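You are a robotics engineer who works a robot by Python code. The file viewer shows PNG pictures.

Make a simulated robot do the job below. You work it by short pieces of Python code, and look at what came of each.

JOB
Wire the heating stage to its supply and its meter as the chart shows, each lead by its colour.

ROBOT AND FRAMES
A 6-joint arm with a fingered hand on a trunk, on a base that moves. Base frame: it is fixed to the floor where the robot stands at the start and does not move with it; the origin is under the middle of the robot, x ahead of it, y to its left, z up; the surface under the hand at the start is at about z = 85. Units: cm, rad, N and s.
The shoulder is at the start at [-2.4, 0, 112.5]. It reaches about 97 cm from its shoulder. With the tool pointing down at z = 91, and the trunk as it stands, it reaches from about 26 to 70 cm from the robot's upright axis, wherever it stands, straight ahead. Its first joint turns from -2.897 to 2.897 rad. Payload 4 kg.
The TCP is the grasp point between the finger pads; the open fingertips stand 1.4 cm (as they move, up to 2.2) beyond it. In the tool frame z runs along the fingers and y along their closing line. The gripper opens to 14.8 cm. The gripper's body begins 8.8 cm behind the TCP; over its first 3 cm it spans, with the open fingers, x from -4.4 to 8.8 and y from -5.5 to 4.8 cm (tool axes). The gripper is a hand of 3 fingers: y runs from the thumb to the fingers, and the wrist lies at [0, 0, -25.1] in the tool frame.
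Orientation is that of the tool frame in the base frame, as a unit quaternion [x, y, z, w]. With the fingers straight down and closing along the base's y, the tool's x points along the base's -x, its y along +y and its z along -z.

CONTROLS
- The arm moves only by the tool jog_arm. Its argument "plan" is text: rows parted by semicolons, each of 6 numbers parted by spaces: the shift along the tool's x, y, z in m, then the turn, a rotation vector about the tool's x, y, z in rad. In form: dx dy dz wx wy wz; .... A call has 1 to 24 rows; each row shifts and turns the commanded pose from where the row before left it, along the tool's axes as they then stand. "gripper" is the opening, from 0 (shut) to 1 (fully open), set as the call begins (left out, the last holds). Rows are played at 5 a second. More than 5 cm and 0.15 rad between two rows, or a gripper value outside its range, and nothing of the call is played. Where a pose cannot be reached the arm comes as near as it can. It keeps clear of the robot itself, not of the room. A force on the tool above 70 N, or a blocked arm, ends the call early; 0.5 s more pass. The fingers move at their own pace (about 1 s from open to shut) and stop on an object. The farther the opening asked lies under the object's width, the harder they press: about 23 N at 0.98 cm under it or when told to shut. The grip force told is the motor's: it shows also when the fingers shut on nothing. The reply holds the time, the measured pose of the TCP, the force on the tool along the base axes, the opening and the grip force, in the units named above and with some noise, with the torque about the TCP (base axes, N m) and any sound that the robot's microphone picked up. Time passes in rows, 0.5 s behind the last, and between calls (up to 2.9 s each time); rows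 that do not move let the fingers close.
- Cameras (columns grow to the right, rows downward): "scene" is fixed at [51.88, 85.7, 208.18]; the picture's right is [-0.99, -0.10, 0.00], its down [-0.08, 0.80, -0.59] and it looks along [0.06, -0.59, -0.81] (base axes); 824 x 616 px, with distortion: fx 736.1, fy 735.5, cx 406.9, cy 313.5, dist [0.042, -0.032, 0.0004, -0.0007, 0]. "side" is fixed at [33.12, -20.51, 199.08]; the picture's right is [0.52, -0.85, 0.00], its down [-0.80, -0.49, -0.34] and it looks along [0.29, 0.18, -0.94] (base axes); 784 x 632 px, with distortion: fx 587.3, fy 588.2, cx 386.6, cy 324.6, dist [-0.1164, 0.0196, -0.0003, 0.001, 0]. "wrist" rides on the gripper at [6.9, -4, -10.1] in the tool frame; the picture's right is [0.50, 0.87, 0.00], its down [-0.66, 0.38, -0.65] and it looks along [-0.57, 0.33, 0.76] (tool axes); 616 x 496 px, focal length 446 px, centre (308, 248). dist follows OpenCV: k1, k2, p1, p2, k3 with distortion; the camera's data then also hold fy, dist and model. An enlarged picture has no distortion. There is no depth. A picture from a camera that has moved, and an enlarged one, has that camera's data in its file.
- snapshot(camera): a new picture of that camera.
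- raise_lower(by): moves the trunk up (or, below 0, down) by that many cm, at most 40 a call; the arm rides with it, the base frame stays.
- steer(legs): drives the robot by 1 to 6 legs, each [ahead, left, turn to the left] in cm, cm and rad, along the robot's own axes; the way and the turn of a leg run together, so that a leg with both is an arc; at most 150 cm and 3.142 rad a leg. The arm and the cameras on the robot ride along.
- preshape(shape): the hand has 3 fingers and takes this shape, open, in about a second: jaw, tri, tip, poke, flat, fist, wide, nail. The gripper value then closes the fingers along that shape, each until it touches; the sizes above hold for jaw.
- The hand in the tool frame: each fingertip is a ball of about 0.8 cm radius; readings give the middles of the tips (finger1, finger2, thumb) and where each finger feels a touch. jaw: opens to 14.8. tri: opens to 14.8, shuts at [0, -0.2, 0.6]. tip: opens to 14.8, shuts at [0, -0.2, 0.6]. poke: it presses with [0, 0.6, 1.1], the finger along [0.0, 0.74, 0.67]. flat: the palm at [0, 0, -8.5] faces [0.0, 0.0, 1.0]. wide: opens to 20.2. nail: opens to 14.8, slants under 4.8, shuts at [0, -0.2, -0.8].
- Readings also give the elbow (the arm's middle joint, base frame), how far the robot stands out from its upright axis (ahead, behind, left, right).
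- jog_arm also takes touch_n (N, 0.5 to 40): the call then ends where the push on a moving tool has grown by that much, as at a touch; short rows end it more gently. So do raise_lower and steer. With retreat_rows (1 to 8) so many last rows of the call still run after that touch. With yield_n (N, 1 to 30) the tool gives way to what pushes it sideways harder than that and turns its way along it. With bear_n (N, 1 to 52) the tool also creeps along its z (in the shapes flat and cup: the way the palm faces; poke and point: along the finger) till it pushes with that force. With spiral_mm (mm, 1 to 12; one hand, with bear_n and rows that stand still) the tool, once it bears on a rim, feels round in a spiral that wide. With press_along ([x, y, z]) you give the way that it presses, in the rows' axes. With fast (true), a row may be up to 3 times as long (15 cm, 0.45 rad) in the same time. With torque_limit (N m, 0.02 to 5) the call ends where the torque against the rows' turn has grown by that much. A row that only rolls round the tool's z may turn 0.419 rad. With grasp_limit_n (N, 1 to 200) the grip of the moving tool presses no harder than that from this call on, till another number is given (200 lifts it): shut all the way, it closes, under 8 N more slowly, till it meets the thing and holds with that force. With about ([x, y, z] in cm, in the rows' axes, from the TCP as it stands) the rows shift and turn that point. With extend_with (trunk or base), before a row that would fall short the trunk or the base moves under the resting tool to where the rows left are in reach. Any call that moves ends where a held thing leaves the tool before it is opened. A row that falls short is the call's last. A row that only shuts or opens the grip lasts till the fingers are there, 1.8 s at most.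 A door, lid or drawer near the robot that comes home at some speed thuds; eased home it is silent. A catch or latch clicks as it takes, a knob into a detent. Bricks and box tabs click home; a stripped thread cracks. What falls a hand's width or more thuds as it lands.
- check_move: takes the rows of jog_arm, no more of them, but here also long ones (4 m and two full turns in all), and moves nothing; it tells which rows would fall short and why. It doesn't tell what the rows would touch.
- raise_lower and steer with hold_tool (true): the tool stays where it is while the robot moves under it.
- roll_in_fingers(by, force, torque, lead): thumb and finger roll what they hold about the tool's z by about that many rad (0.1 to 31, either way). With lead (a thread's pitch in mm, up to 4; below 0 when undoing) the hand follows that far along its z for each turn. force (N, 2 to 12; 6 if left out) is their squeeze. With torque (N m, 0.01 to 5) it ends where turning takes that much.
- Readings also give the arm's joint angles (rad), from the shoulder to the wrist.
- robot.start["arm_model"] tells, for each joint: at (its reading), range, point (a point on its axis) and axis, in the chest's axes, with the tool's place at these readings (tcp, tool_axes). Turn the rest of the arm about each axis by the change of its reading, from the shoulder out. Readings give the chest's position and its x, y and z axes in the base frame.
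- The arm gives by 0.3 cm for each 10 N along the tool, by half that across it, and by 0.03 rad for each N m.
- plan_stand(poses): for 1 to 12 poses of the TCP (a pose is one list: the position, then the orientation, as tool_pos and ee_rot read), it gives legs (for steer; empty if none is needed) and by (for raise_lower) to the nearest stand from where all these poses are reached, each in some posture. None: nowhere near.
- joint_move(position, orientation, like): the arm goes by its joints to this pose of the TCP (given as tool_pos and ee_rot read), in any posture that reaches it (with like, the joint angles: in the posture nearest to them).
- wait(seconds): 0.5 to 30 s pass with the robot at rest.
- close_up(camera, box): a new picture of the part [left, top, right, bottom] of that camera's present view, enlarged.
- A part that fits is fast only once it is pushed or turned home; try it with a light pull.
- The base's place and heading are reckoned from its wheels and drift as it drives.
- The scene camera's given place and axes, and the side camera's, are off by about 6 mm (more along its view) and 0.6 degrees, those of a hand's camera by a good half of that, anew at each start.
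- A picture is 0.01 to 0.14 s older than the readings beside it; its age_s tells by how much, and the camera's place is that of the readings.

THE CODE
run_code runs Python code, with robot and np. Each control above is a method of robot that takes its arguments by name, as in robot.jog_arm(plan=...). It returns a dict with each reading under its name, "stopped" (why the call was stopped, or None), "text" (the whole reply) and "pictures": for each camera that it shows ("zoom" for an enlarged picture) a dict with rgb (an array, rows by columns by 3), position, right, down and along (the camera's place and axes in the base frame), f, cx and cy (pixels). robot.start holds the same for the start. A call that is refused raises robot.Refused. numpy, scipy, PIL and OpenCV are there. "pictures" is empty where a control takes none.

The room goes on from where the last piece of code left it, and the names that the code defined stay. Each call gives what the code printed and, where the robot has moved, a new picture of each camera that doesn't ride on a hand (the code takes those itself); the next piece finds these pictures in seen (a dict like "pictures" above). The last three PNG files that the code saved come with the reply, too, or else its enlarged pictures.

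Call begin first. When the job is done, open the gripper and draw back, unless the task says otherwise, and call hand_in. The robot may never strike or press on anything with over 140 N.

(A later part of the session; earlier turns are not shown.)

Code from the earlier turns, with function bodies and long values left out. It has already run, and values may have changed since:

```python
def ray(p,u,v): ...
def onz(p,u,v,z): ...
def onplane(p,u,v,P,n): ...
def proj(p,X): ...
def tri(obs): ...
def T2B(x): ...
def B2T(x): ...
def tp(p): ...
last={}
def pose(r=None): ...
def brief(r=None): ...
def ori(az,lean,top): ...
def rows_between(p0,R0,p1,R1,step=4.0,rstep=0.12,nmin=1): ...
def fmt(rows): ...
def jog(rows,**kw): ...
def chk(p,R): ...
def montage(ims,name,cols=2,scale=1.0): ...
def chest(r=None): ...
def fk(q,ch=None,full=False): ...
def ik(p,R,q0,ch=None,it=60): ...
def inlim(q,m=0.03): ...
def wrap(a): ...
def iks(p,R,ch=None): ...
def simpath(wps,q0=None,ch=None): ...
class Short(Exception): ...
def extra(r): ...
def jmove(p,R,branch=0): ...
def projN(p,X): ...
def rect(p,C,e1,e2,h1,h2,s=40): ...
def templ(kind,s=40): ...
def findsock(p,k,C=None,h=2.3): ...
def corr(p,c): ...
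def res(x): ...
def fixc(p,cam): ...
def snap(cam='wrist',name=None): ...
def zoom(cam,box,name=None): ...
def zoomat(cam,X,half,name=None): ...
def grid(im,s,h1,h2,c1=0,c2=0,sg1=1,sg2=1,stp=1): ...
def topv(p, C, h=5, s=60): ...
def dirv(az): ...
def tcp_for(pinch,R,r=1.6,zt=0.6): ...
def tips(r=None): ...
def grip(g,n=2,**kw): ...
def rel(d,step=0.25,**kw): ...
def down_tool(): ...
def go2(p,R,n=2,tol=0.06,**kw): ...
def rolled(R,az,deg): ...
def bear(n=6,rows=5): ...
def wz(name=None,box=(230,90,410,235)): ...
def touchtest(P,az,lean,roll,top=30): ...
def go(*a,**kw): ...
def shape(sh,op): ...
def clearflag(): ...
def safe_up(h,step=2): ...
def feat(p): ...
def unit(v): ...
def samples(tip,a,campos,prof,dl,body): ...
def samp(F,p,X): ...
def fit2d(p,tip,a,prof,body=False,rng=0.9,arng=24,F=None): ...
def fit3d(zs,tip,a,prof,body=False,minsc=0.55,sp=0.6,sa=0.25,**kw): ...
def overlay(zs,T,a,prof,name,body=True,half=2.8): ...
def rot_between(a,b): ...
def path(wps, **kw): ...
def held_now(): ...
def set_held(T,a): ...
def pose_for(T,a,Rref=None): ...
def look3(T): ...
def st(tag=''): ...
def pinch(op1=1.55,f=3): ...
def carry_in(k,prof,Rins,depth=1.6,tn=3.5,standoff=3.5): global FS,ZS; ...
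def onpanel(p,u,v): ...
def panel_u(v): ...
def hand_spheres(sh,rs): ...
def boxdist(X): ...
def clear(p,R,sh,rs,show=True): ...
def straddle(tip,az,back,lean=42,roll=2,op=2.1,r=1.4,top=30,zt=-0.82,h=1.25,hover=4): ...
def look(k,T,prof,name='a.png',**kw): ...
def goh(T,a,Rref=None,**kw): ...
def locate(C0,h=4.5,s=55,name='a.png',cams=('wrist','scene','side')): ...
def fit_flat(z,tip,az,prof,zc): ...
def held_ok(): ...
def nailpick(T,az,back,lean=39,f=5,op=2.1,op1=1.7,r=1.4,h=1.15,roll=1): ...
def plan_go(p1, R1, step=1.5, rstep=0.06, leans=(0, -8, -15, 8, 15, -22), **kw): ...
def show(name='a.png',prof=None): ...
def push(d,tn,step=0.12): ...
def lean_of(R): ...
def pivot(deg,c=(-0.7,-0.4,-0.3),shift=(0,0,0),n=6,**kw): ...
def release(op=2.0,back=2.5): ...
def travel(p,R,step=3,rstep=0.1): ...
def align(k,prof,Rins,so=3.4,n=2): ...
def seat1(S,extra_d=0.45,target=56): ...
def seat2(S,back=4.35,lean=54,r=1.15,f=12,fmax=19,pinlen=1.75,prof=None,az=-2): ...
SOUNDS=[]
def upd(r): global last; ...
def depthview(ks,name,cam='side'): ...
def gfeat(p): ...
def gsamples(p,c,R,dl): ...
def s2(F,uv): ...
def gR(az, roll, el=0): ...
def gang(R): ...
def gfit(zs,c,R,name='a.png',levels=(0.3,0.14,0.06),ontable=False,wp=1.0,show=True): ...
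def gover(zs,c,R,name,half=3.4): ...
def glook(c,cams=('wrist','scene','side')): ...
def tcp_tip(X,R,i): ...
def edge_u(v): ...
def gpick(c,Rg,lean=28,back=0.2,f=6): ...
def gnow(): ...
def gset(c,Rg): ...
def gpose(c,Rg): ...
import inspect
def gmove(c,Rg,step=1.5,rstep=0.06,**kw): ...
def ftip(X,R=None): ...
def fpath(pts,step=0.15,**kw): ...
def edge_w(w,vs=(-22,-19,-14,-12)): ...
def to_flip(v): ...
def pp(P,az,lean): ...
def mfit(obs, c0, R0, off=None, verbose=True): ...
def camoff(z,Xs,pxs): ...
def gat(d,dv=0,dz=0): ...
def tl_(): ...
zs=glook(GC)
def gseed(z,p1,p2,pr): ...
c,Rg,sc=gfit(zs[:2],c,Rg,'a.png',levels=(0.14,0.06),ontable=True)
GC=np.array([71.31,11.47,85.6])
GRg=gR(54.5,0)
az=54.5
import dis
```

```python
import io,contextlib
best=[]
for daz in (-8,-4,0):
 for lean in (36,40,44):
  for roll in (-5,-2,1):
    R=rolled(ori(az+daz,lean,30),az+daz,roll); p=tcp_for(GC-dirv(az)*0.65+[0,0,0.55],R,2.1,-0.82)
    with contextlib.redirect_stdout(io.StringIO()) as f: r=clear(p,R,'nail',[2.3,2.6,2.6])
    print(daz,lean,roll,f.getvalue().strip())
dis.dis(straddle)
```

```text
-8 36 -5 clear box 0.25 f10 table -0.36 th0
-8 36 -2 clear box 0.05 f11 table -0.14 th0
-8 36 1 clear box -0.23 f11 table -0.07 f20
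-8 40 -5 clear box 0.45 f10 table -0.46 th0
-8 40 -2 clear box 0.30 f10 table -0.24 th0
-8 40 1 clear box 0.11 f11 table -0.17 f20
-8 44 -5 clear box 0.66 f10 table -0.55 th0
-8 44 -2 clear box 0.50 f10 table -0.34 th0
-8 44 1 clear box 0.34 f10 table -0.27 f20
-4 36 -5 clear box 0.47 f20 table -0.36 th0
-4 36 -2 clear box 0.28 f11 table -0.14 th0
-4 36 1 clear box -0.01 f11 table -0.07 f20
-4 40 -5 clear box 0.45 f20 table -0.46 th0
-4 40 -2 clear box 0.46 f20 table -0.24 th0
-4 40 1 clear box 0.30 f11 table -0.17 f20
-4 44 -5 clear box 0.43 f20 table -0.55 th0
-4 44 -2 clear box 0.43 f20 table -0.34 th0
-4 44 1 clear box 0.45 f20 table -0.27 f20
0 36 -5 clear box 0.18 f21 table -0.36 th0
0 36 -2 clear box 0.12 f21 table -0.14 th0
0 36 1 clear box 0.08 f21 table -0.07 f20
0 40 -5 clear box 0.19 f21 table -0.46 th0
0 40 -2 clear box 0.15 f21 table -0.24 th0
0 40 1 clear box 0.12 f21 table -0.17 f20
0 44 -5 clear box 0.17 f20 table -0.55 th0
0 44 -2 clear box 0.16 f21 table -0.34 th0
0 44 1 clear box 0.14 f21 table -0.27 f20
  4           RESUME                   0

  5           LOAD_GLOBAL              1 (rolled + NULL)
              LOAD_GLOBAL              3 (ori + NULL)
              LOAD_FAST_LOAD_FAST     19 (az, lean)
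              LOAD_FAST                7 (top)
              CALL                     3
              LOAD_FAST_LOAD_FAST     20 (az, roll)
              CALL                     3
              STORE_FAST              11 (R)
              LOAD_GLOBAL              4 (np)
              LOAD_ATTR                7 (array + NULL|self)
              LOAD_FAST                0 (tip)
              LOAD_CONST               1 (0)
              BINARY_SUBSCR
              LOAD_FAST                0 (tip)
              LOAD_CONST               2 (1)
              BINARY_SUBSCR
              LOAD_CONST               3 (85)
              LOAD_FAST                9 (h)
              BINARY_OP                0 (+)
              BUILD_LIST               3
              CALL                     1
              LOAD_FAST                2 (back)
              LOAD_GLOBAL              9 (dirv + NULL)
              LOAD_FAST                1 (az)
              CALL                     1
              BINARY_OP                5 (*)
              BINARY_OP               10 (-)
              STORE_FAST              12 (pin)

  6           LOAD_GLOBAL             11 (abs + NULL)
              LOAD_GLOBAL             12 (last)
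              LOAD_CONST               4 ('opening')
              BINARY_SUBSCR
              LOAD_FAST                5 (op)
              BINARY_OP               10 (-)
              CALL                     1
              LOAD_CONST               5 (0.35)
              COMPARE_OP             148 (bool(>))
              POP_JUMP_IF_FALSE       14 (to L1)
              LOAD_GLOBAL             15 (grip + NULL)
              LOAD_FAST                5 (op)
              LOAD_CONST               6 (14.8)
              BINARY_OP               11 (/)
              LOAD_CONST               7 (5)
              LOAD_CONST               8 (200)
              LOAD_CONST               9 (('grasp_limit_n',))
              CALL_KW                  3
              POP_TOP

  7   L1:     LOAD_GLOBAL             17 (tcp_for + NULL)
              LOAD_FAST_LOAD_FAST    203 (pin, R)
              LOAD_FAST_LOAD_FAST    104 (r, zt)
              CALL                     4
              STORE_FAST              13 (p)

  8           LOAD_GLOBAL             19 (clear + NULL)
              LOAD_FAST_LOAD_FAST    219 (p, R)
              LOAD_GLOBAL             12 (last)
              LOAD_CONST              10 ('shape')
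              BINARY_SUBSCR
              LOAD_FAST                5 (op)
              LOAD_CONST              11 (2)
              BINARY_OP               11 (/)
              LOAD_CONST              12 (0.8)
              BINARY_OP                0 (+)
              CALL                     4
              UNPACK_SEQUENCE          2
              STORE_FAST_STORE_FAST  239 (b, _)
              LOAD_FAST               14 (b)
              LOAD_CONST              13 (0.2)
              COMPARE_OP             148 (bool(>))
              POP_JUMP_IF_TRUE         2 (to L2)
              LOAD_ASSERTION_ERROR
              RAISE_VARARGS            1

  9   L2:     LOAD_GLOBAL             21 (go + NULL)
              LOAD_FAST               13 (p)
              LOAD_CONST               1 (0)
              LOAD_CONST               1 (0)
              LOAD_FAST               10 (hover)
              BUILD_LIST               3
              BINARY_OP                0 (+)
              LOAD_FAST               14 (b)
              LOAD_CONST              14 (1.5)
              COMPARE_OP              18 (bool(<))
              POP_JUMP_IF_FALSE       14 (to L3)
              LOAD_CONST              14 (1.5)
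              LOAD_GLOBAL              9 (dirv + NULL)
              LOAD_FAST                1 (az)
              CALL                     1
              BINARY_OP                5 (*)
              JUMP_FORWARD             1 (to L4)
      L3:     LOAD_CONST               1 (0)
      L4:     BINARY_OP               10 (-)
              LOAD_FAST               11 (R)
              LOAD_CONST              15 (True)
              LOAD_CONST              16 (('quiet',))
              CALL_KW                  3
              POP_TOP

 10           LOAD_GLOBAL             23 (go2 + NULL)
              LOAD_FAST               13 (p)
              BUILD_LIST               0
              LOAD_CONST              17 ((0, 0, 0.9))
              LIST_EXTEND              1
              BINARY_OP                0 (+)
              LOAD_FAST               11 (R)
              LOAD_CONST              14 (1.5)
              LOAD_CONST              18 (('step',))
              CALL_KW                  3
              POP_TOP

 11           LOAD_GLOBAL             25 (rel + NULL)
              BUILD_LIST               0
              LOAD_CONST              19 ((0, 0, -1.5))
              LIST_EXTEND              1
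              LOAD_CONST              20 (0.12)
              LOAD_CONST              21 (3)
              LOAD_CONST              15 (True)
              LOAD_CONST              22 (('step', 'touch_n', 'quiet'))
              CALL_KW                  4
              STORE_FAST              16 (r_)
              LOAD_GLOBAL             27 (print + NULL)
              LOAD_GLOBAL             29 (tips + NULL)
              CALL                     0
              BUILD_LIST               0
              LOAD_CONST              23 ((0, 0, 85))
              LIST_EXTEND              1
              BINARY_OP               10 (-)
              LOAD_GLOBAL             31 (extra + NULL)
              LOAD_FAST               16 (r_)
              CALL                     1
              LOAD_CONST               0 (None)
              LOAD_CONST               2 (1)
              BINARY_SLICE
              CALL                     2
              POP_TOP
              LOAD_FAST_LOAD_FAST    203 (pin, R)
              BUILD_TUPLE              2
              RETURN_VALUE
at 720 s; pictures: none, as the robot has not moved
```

```python
p,R=pose(); RG=ori(50.5,40,30)
go(np.array([62,7,97.]),RG,1.5,0.06)
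shape('nail',3.4)
grip(3.4/14.8,2,grasp_limit_n=200) if 0 else None
straddle(GC,50.5,0.6,lean=40,roll=0,op=3.4,r=2.1,h=1.15)
zs=glook(GC); montage(zs,'b.png',cols=3,scale=0.8); print(tl_(),last['force'])
```

```text
go err 0.19 cm 0.005 rad p [61.97  7.18 97.01] q [ 0.46  0.33  0.    1.15  0.81  1.33 -0.43] F [-1.14 -0.06  0.4 ] []
grip 3.36 0.1 [[2.04, 1.26, -0.8], [-2.1, 1.2, -0.83], [0.06, -2.45, -0.92]] F [-0.04  0.07 -0.03] []
clear box 0.31 f10 table -0.07 f20
go2 err [-0.03  0.08 -0.18] ang 0.011 F [0.32 0.   0.4 ] []
STOP stopped in row 9: the force on the tool changed by as much as was asked; the commanded pose now lies on the row's line, as far along as the tool got
[[72.57 12.99  3.41]
 [72.35  9.56  1.1 ]
 [69.08 12.27  1.18]] ['touch: [-, -, [-0.47, -4.94, -0.64]]']
['touch: [-, -, [-0.47, -4.94, -0.64]]'] [0.4, -0.2, 1.3]
at 732 s; pictures: scene, side, b.png
```

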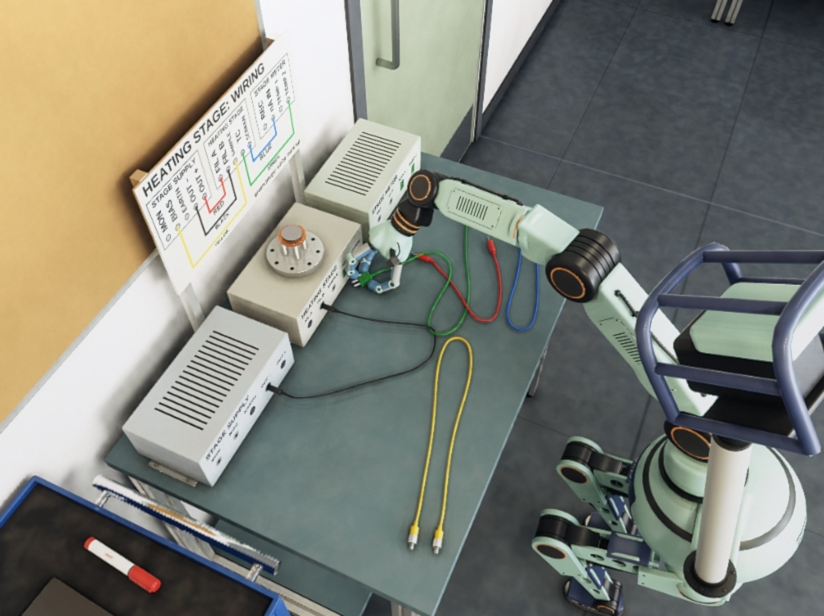

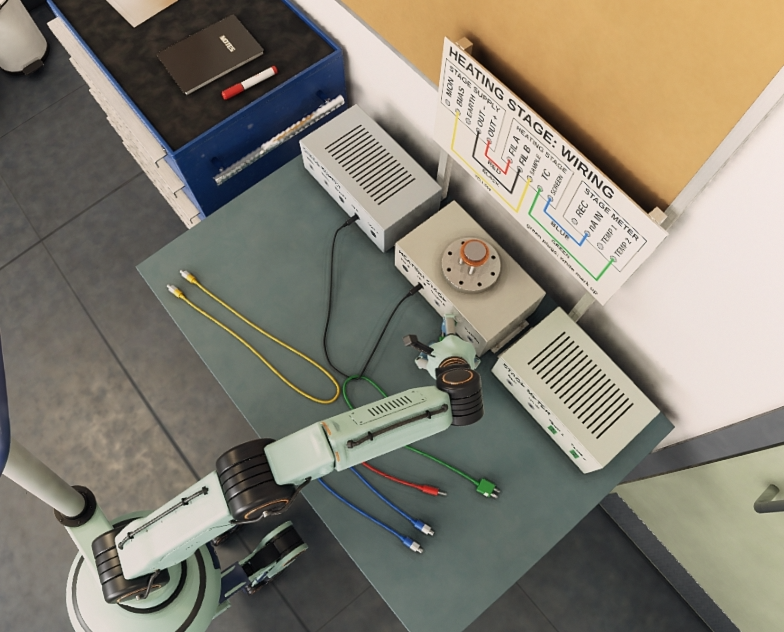

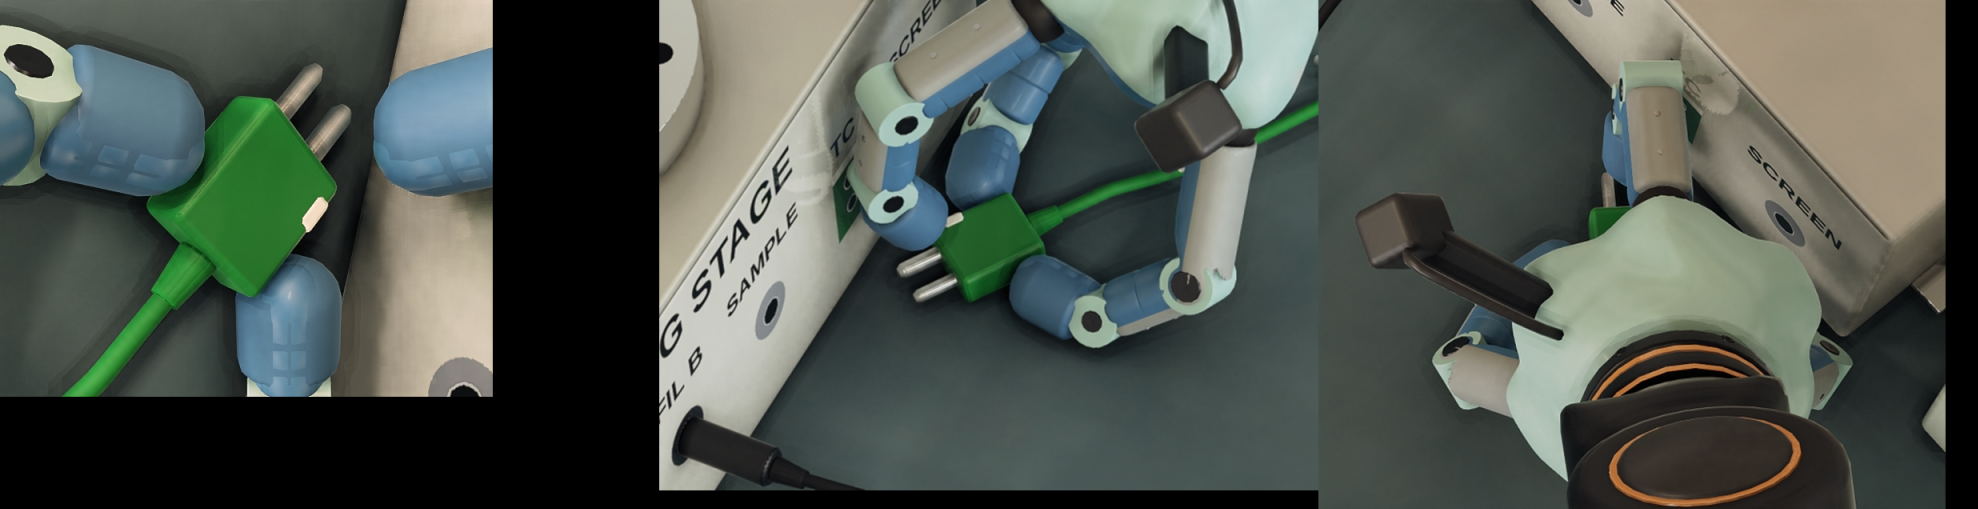

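```python
grip(0,6,grasp_limit_n=6); gset(GC,GRg); print(tips())
p,R=pose()
path([(p+[-1.2,-0.3,0.8],R,0.4,1),(p+[-4,-1,3],R,1,1)])
print(last['opening'],last['finger_force'],tl_())
c,Rg=gnow(); zs=glook(c); montage(zs,'b.png',cols=3,scale=0.8)
```

```text
grip 1.79 5.6 [[0.17, 0.03, -1.05], [-1.86, 1.23, -0.86], [0.07, -2.1, -0.82]] F [-0.09 -0.01  0.02] ['touch: [[-0.48, 0.15, -0.41], [-1.49, 0.64, -0.4], [-0.39, -1.56, -0.34]]']
[[71.28 11.64 87.14]
 [72.37  9.73 86.27]
 [69.44 12.23 86.21]]
1.68 5.8 ['touch: [[-0.52, 0.32, -0.44], [-1.44, 0.6, -0.48], [-0.26, -1.56, -0.65]]']
at 736 s; pictures: scene, side, b.png
```

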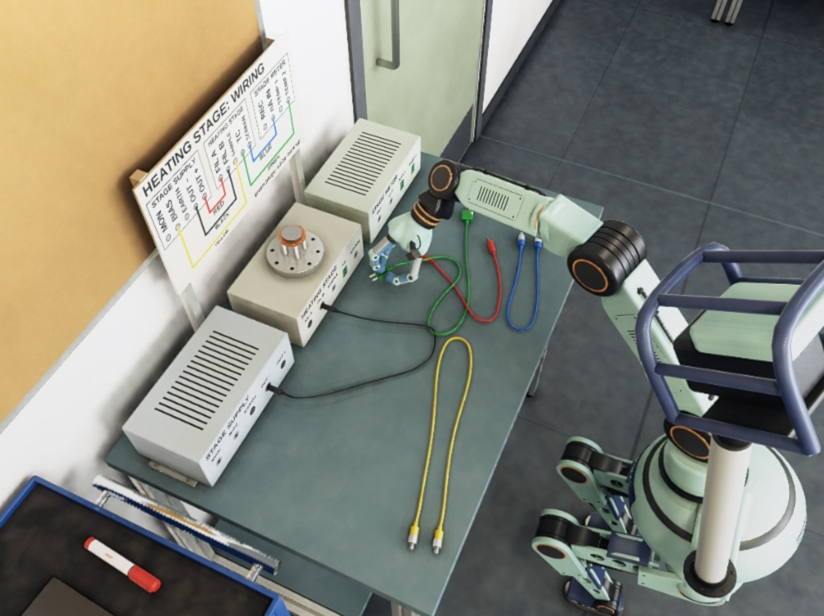

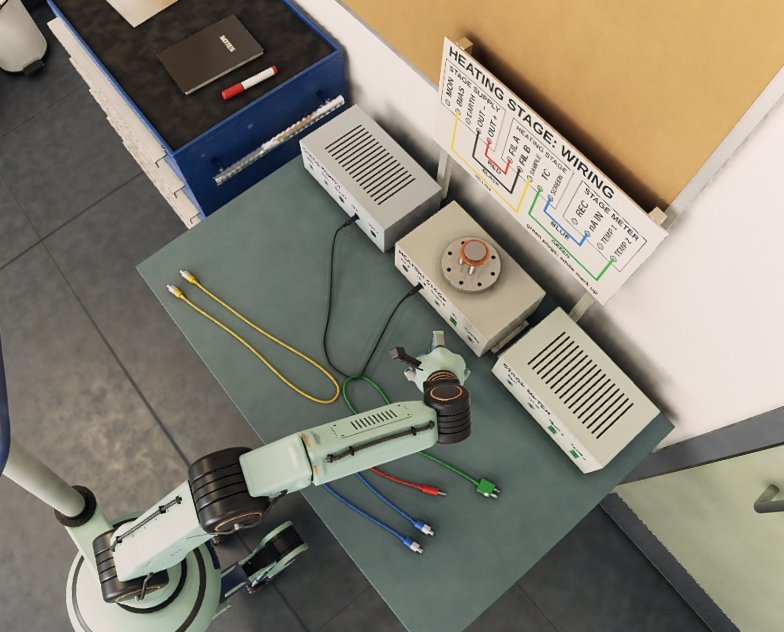

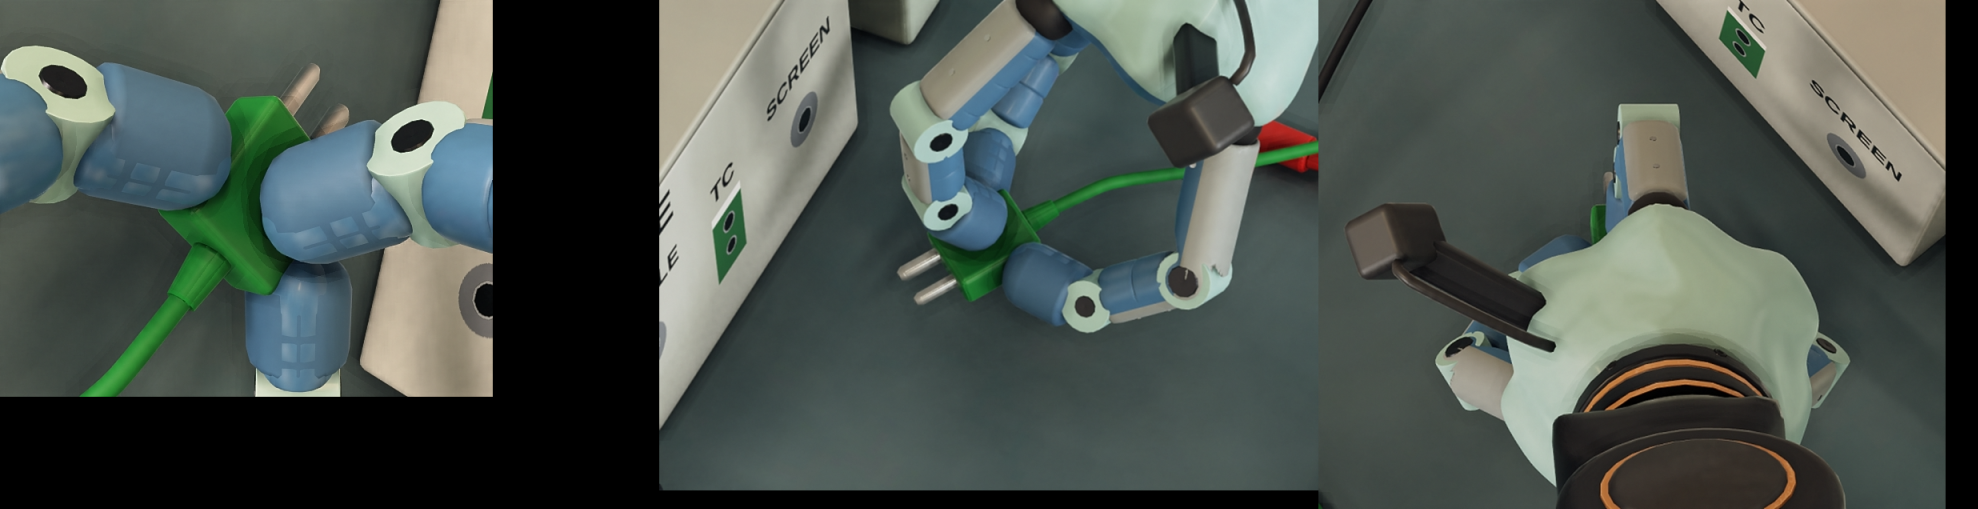

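```python
print(last['fingertips'])
p,R=pose(); go(p+[0,0,-2],R,0.6,0.05,still=0) if 0 else go(p+[0,0,-2],R,0.6,0.05)
print(last['fingertips'],last['opening'],last['finger_force'])
upd(robot.wait(seconds=2)); print(last['fingertips'],last['opening'],last['finger_force'],tl_())
c,Rg=gnow(); zs2=glook(c); montage(zs2,'b.png',cols=3,scale=0.8)
```

```text
[[0.21, 0.23, -1.09], [-1.86, 1.23, -0.86], [0.07, -2.1, -0.82]]
go err 0.08 cm 0.000 rad p [67.61 11.18 87.3 ] q [ 0.34  0.48  0.    1.16  0.83  1.12 -0.46] F [ 0.41 -0.92 -0.3 ] ['touch: [[-0.49, 0.13, -0.38], [-1.53, 0.57, -0.53], [-0.34, -1.62, -0.55]]']
[[0.18, 0.12, -1.1], [-1.86, 1.23, -0.86], [0.07, -2.1, -0.82]] 1.63 5.7
[[0.09, 0.14, -1.2], [-1.86, 1.23, -0.86], [0.07, -2.1, -0.82]] 1.66 6.2 ['touch: [[-0.59, 0.2, -0.46], [-1.53, 0.64, -0.47], [-0.29, -1.64, -0.58]]']
at 739 s; pictures: scene, side, b.png
```

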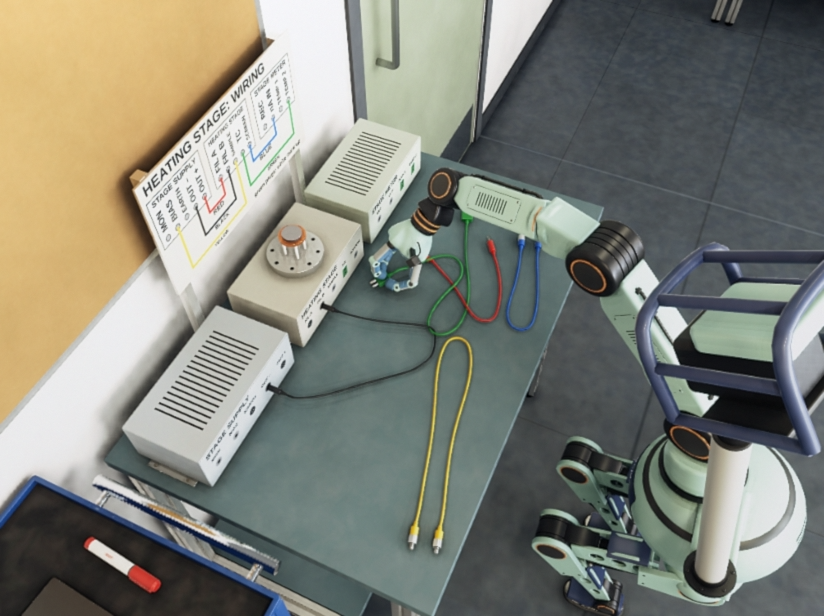

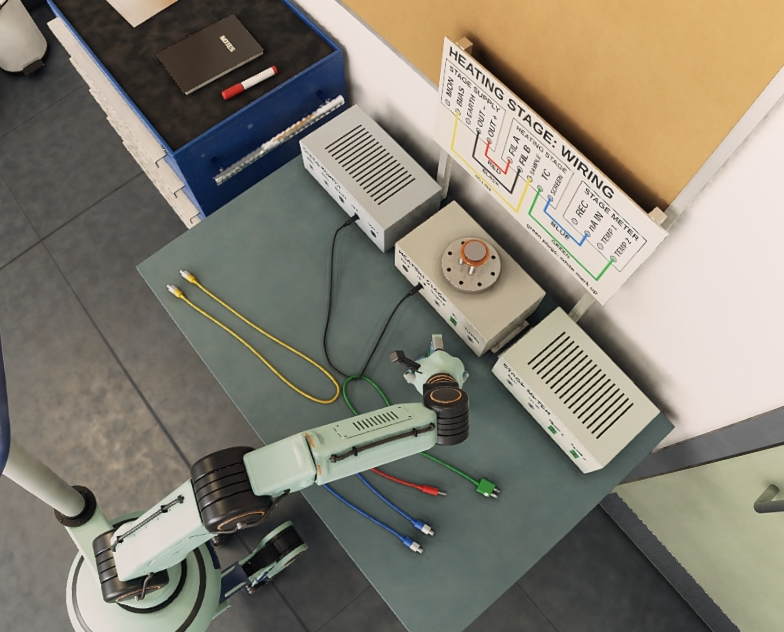

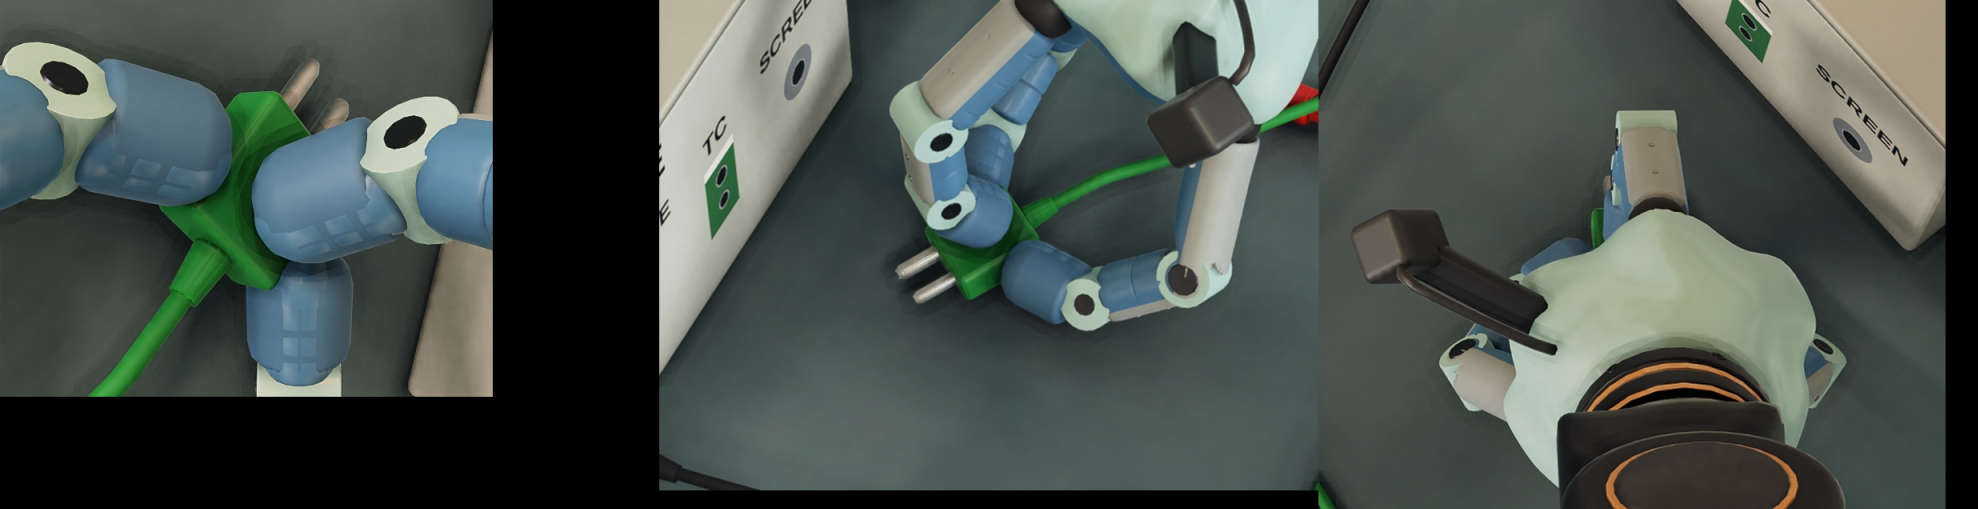

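```python
p,R=pose(); go(p+[0,0,-0.8],R,0.2,0.05,touch_n=2)
grip(2.3/14.8,4)
print(last['fingertips'],last['opening'],last['finger_force'],tl_())
p,R=pose(); go(p+[0,0,1.5],R,0.4,0.05)
print(last['fingertips'],last['opening'],last['finger_force'],tl_())
c,Rg=gnow(); zs2=glook(c); montage(zs2,'b.png',cols=3,scale=0.8)
```

```text
go err 0.15 cm 0.003 rad p [67.68 11.18 86.64] q [ 0.33  0.48  0.    1.17  0.83  1.1  -0.47] F [ 0.28  0.1  -0.2 ] ['touch: [-, [-1.59, 0.62, -0.44], [-0.29, -1.58, -0.59]]']
grip 2.36 0.0 [[1.59, 0.86, -0.92], [-1.82, 1.23, -0.81], [0.07, -2.09, -0.74]] F [-0.12 -0.02 -0.04] ['touch: [-, [-1.59, 0.63, -0.42], [-0.33, -1.57, -0.18]]']
[[1.59, 0.86, -0.92], [-1.82, 1.23, -0.81], [0.07, -2.09, -0.74]] 2.36 0.0 ['touch: [-, [-1.59, 0.63, -0.42], [-0.33, -1.57, -0.18]]']
go err 0.18 cm 0.000 rad p [67.73 11.14 88.01] q [ 0.34  0.48  0.    1.15  0.82  1.13 -0.45] F [-1.46  0.57 -0.4 ] ['touch: [-, [-1.66, 0.58, -0.2], [-0.39, -1.62, -0.17]]']
[[1.59, 0.86, -0.92], [-1.82, 1.23, -0.81], [0.07, -2.09, -0.74]] 2.38 0.0 ['touch: [-, [-1.66, 0.58, -0.2], [-0.39, -1.62, -0.17]]']
at 743 s; pictures: scene, side, b.png
```

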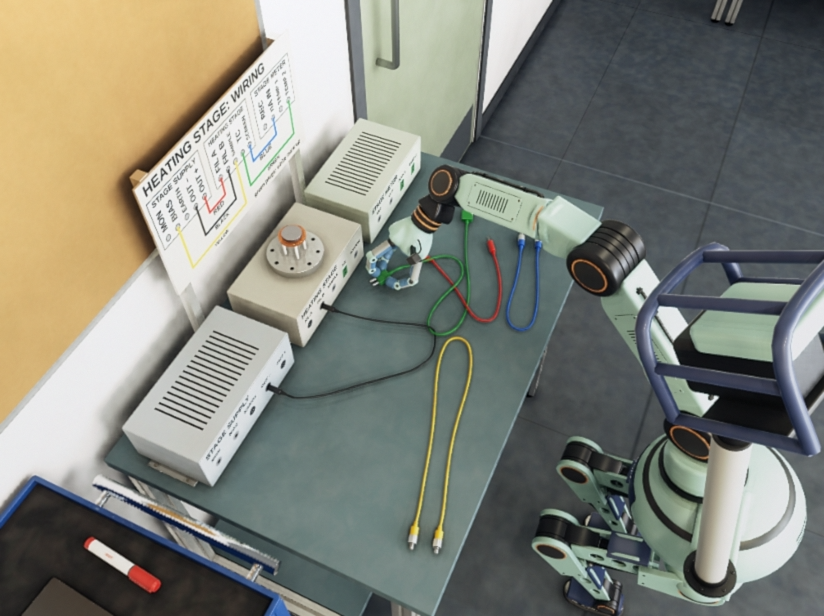

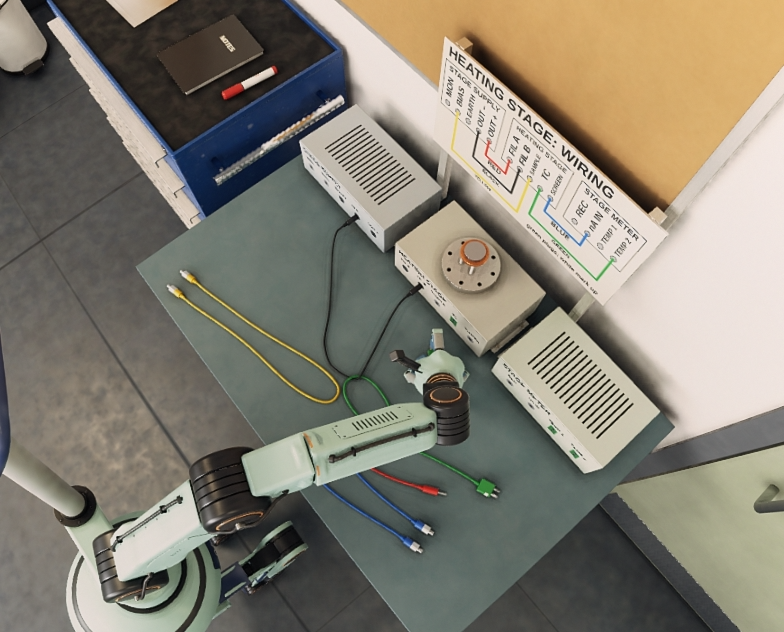

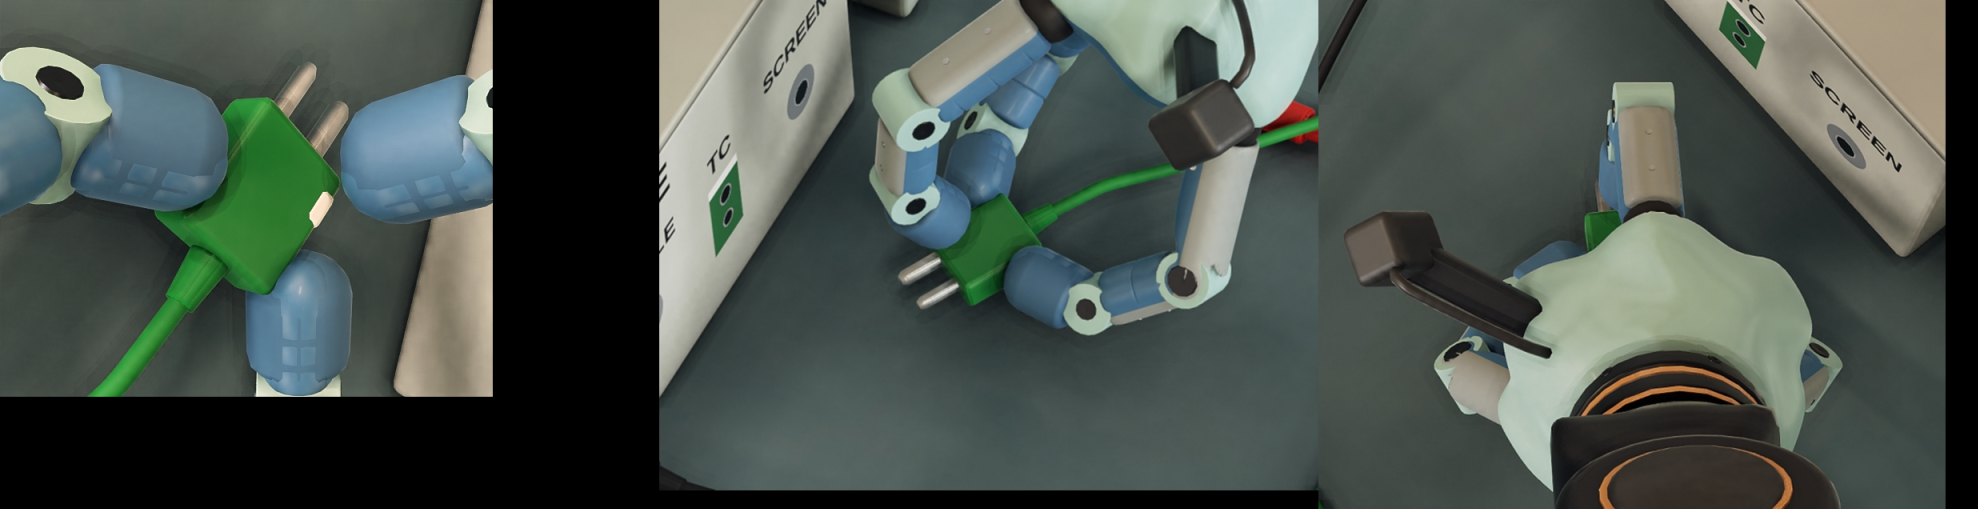

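```python
grip(1.85/14.8,2)
print(last['fingertips'],last['opening'],last['finger_force'],tl_())
c,Rg=gnow()
wps=[gpose(c+[-3,-1,4],gR(45,0)),gpose(np.array([56,2,95.]),gR(-10,0)),gpose(np.array([44,-8,96.]),gR(-70,0)),gpose(np.array([33,-16,93.]),gR(-105,0)),gpose(np.array([30.9,-17.5,88.]),gR(-110,0)),gpose(np.array([30.6,-16.5,85.6]),gR(-110,0))]
ok,qs=simpath(wps); print(ok,np.round(qs[-1],2),np.round(np.abs(np.diff(qs,axis=0)).max(0),2), qs[:,5].min())
assert ok and last['finger_force']>2
path([(p,R,2.0,0.12) for p,R in wps[:3]])
path([(p,R,1.5,0.08) for p,R in wps[3:5]])
print(last['fingertips'],last['opening'],last['finger_force'],tl_())
c,Rg=gnow(); w=snap('wrist','c.png')
```

```text
grip 2.23 5.9 [[1.01, 0.6, -1.06], [-1.76, 1.35, -0.71], [0.07, -2.09, -0.74]] F [ 0.03 -0.28  0.02] ['touch: [-, [-1.47, 0.69, -0.29], [-0.44, -1.53, -0.18]]']
[[1.01, 0.6, -1.06], [-1.76, 1.35, -0.71], [0.07, -2.09, -0.74]] 2.23 5.9 ['touch: [-, [-1.47, 0.69, -0.29], [-0.44, -1.53, -0.18]]']
True [ 0.53  0.04  0.    1.95 -0.7   1.02  2.94] [0.01 0.04 0.   0.04 0.05 0.02 0.07] 0.5038639454999122
[[1.01, 0.6, -1.06], [-1.78, 1.22, -0.75], [0.07, -2.09, -0.74]] 2.2 6.0 ['touch: [-, [-1.57, 0.58, -0.24], [-0.44, -1.63, -0.17]]']
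at 752 s; pictures: scene, side, c.png
```

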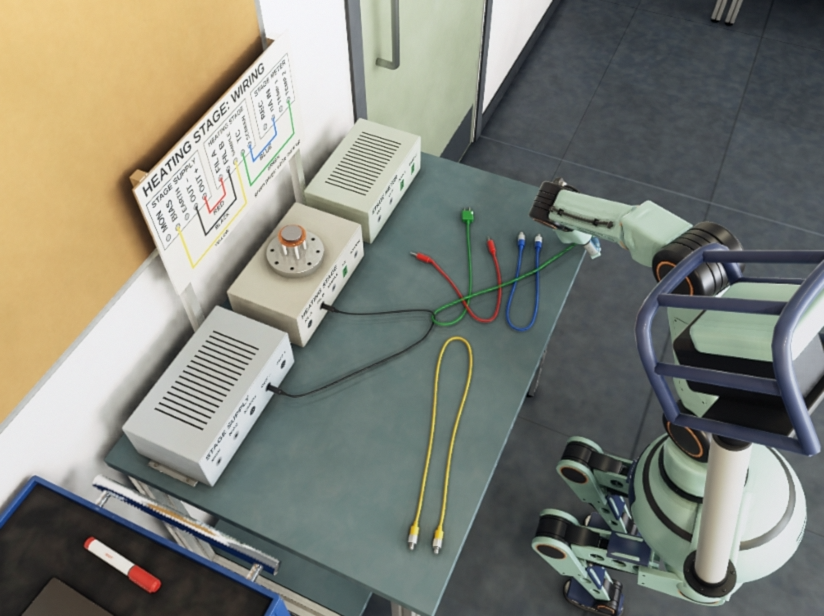

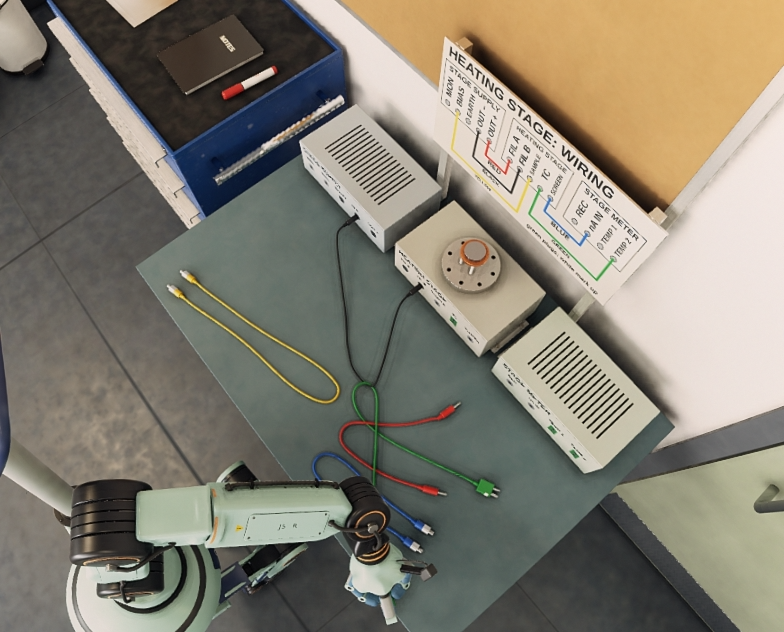

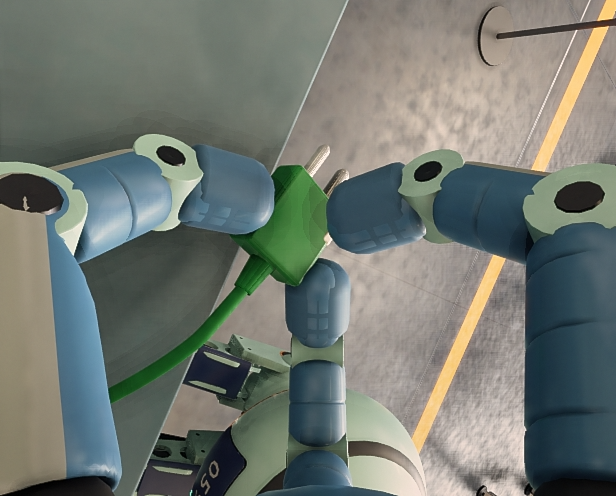

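```python
p,R=gpose(np.array([30.7,-16.5,86.5]),gR(-110,0)); go(p,R,0.6,0.04)
go(p+[0,0,-1.2],R,0.15,0.04,touch_n=2.5)
t=tips(); print(t,(t[1]+t[2])/2,tl_())
c,Rg=gnow(); print(c); w=snap('wrist','c.png'); print(edge_w(w,(-24,-21,-12,-10)))
z=zoomat('wrist',c,3.5,'a.png')
```

```text
go err 0.27 cm 0.006 rad p [ 30.42 -17.14  86.88] q [ 0.53  0.03  0.    1.93 -0.7   1.03  2.92] F [ 0.03 -0.73 -0.7 ] ['touch: [-, [-1.61, 0.62, -0.19], [-0.37, -1.64, -0.19]]']
STOP stopped in row 7: the force on the tool changed by as much as was asked; the commanded pose now lies on the row's line, as far along as the tool got
go err 0.30 cm 0.006 rad p [ 30.56 -17.17  86.23] q [ 0.53  0.04  0.    1.93 -0.69  1.02  2.92] F [-0.57 -0.19  0.6 ] ['touch: [-, [-1.64, 0.52, -0.36], [-0.41, -1.67, -0.13]]', "stopped in row 7: the force on the tool changed by as much as was asked; the commanded pose now lies on the row's line, as far along as the tool got"]
[[ 30.48 -17.37  87.8 ]
 [ 29.28 -15.28  86.22]
 [ 32.77 -16.79  86.08]] [ 31.03 -16.04  86.15] ['touch: [-, [-1.64, 0.52, -0.36], [-0.41, -1.67, -0.13]]']
[ 30.78 -16.53  85.59]
[(-24, np.float64(30.4), 23.5), (-21, np.float64(30.42), 18.4), (-12, np.float64(30.48), 10.2), (-10, np.float64(30.52), 4.9)]
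at 755 s; pictures: scene, side, c.png, a.png
```

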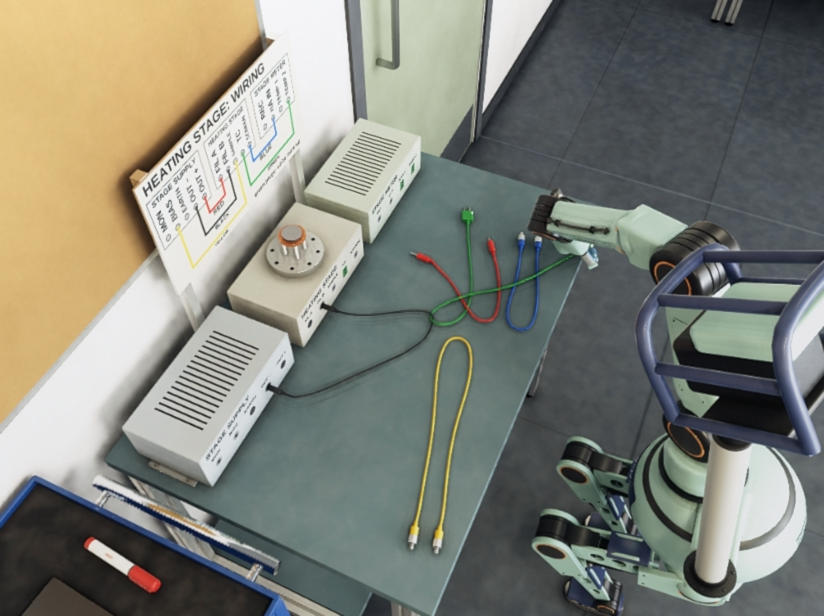

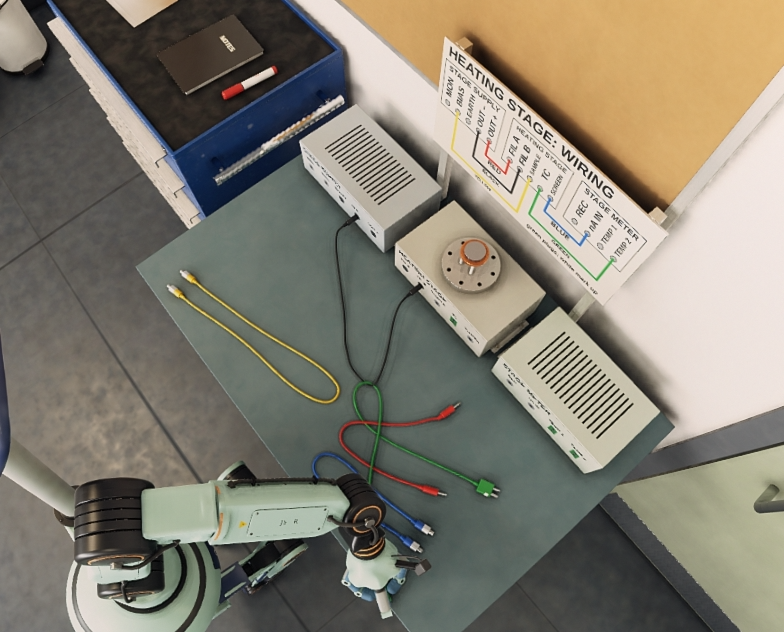

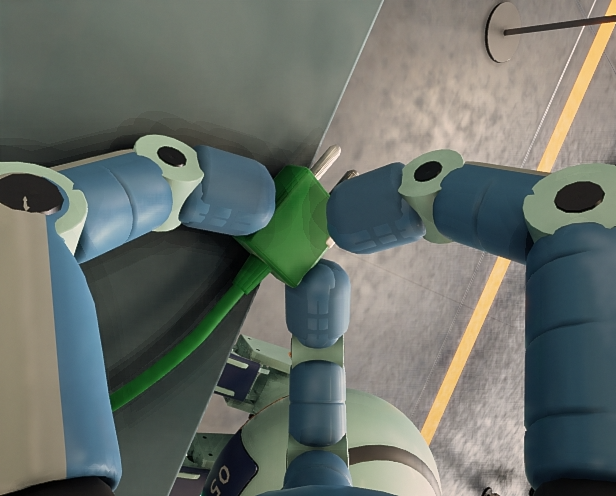

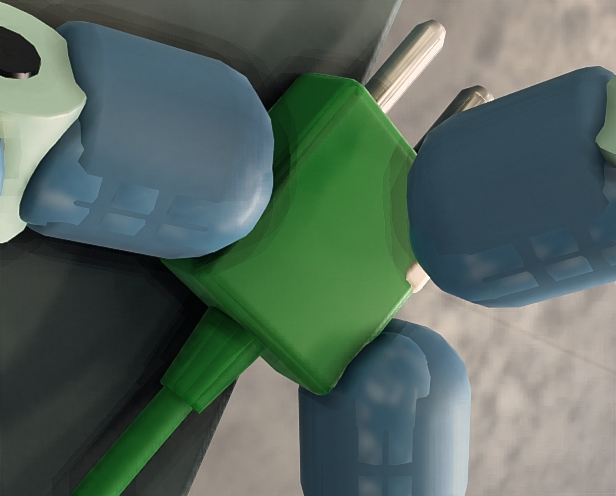

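```python
c,Rg=gseed(z,(438,27),(484,92),(178,398))
print(onz(z,322,392,86.15), onz(z,358,84,86.15))
print([onz(z,*q,84.9) for q in [(402,0),(187,494)]])
```

```text
seed [ 30.77 -16.67  85.6 ] -110.42344008265532 5.147564047026662
[ 30.2  -15.1   86.15] [ 31.39 -18.35  86.15]
[array([ 30.43, -19.7 ,  84.9 ]), array([ 30.49, -13.24,  84.9 ])]
at 755 s; pictures: none, as the robot has not moved
```

```python
p,R=pose(); go(p+[-0.08,0,0.03],R,0.1,0.04); print(pose()[0]-p)
grip(3.3/14.8,3)
p,R=pose(); go(p+[0,0,2.5],R,0.4,0.03); grip(6/14.8,2); go(p+[0,0,6],R,1,0.03)
w=snap('wrist','c.png'); print(edge_w(w,(-24,-21,-12,-10)))
GC=np.array([30.7,-16.6,85.6]); zs=glook(GC,('wrist','scene')); c,Rg,sc=gfit(zs[:1],GC,gR(-114,0),'a.png',levels=(0.14,0.06),ontable=True)
```

```text
go err 0.07 cm 0.000 rad p [ 30.5 -17.2  86.2] q [ 0.53  0.04  0.    1.93 -0.69  1.02  2.92] F [ 0.89 -0.13  0.1 ] ['touch: [-, [-1.59, 0.54, -0.29], [-0.36, -1.64, -0.24]]']
[-0.07 -0.02 -0.03]
grip 3.17 0.0 [[1.56, 0.88, -1.06], [-2.15, 1.34, -0.73], [-0.1, -2.63, -0.75]] F [-0.21  0.15  1.36] ['touch: [-, -, [-0.48, -4.94, -0.83]]']
go err 0.12 cm 0.003 rad p [ 30.5  -17.24  88.85] q [ 0.54  0.01  0.    1.9  -0.67  1.07  2.87] F [-0.41 -0.35 -0.4 ] []
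grip 5.96 0.0 [[3.2, 1.96, -0.13], [-3.16, 1.93, -0.16], [-0.02, -3.78, -0.07]] F [ 0.11 -0.18  0.12] []
go err 0.11 cm 0.003 rad p [ 30.54 -17.16  92.15] q [ 0.55 -0.02  0.    1.84 -0.64  1.13  2.79] F [ 0.79 -0.47  0.3 ] []
[(-24, np.float64(30.44), 27.5), (-21, np.float64(30.46), 27.1), (-12, np.float64(30.4), 32.7), (-10, np.float64(30.58), 45.9)]
gfit c [ 29.8  -17.04  85.74] az -83.1 roll 6.2 el 1.2 scores [0.   0.15]
at 762 s; pictures: scene, side, c.png, a.png
```

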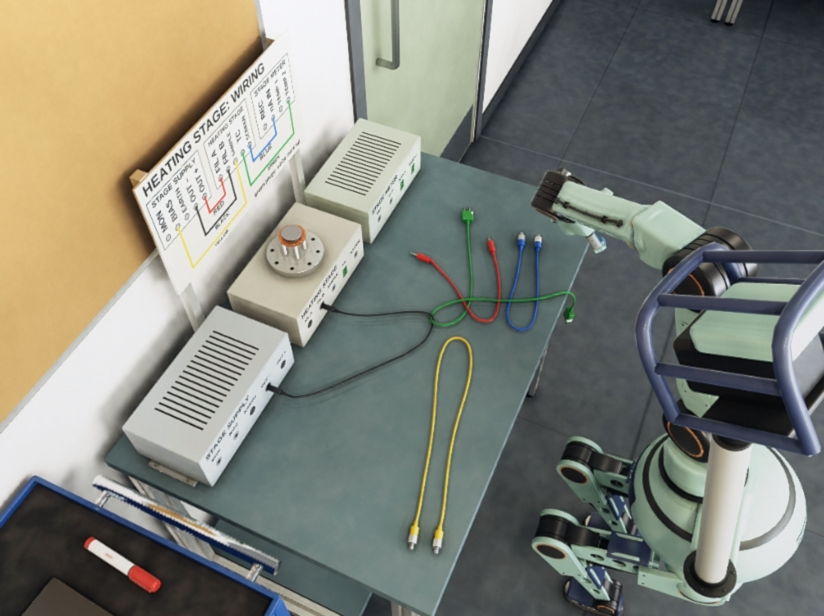

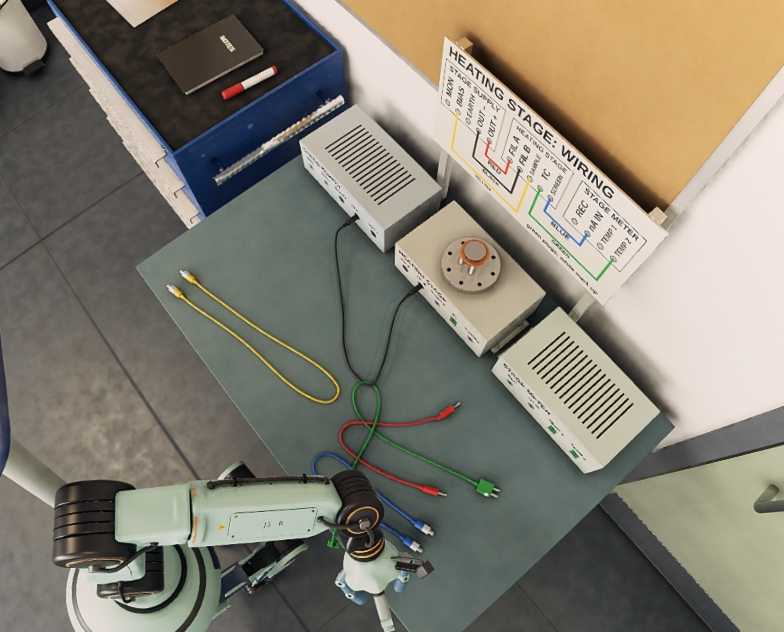

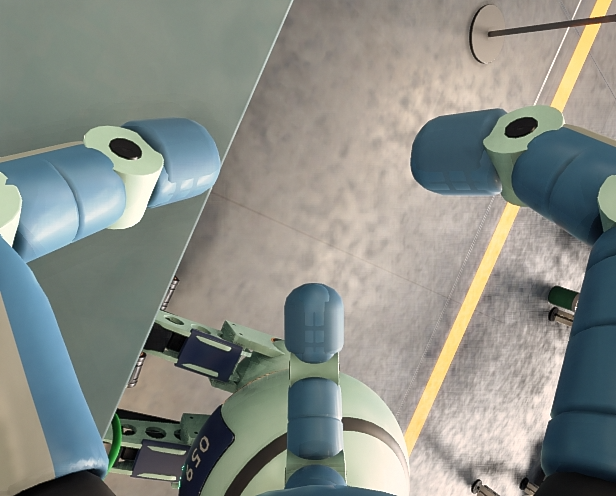

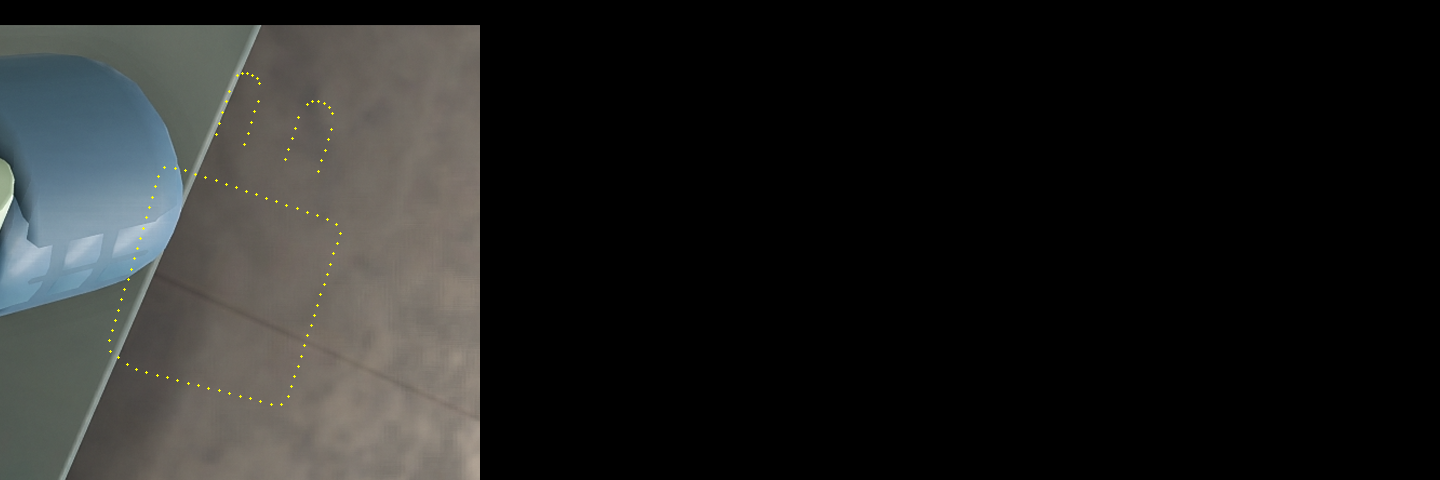

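```python
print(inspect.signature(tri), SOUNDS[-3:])
a=zoom('scene',[530,270,610,340],'a.png'); b=zoom('side',[300,500,380,570],'b.png')
```

```text
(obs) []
at 763 s; pictures: a.png, b.png
```

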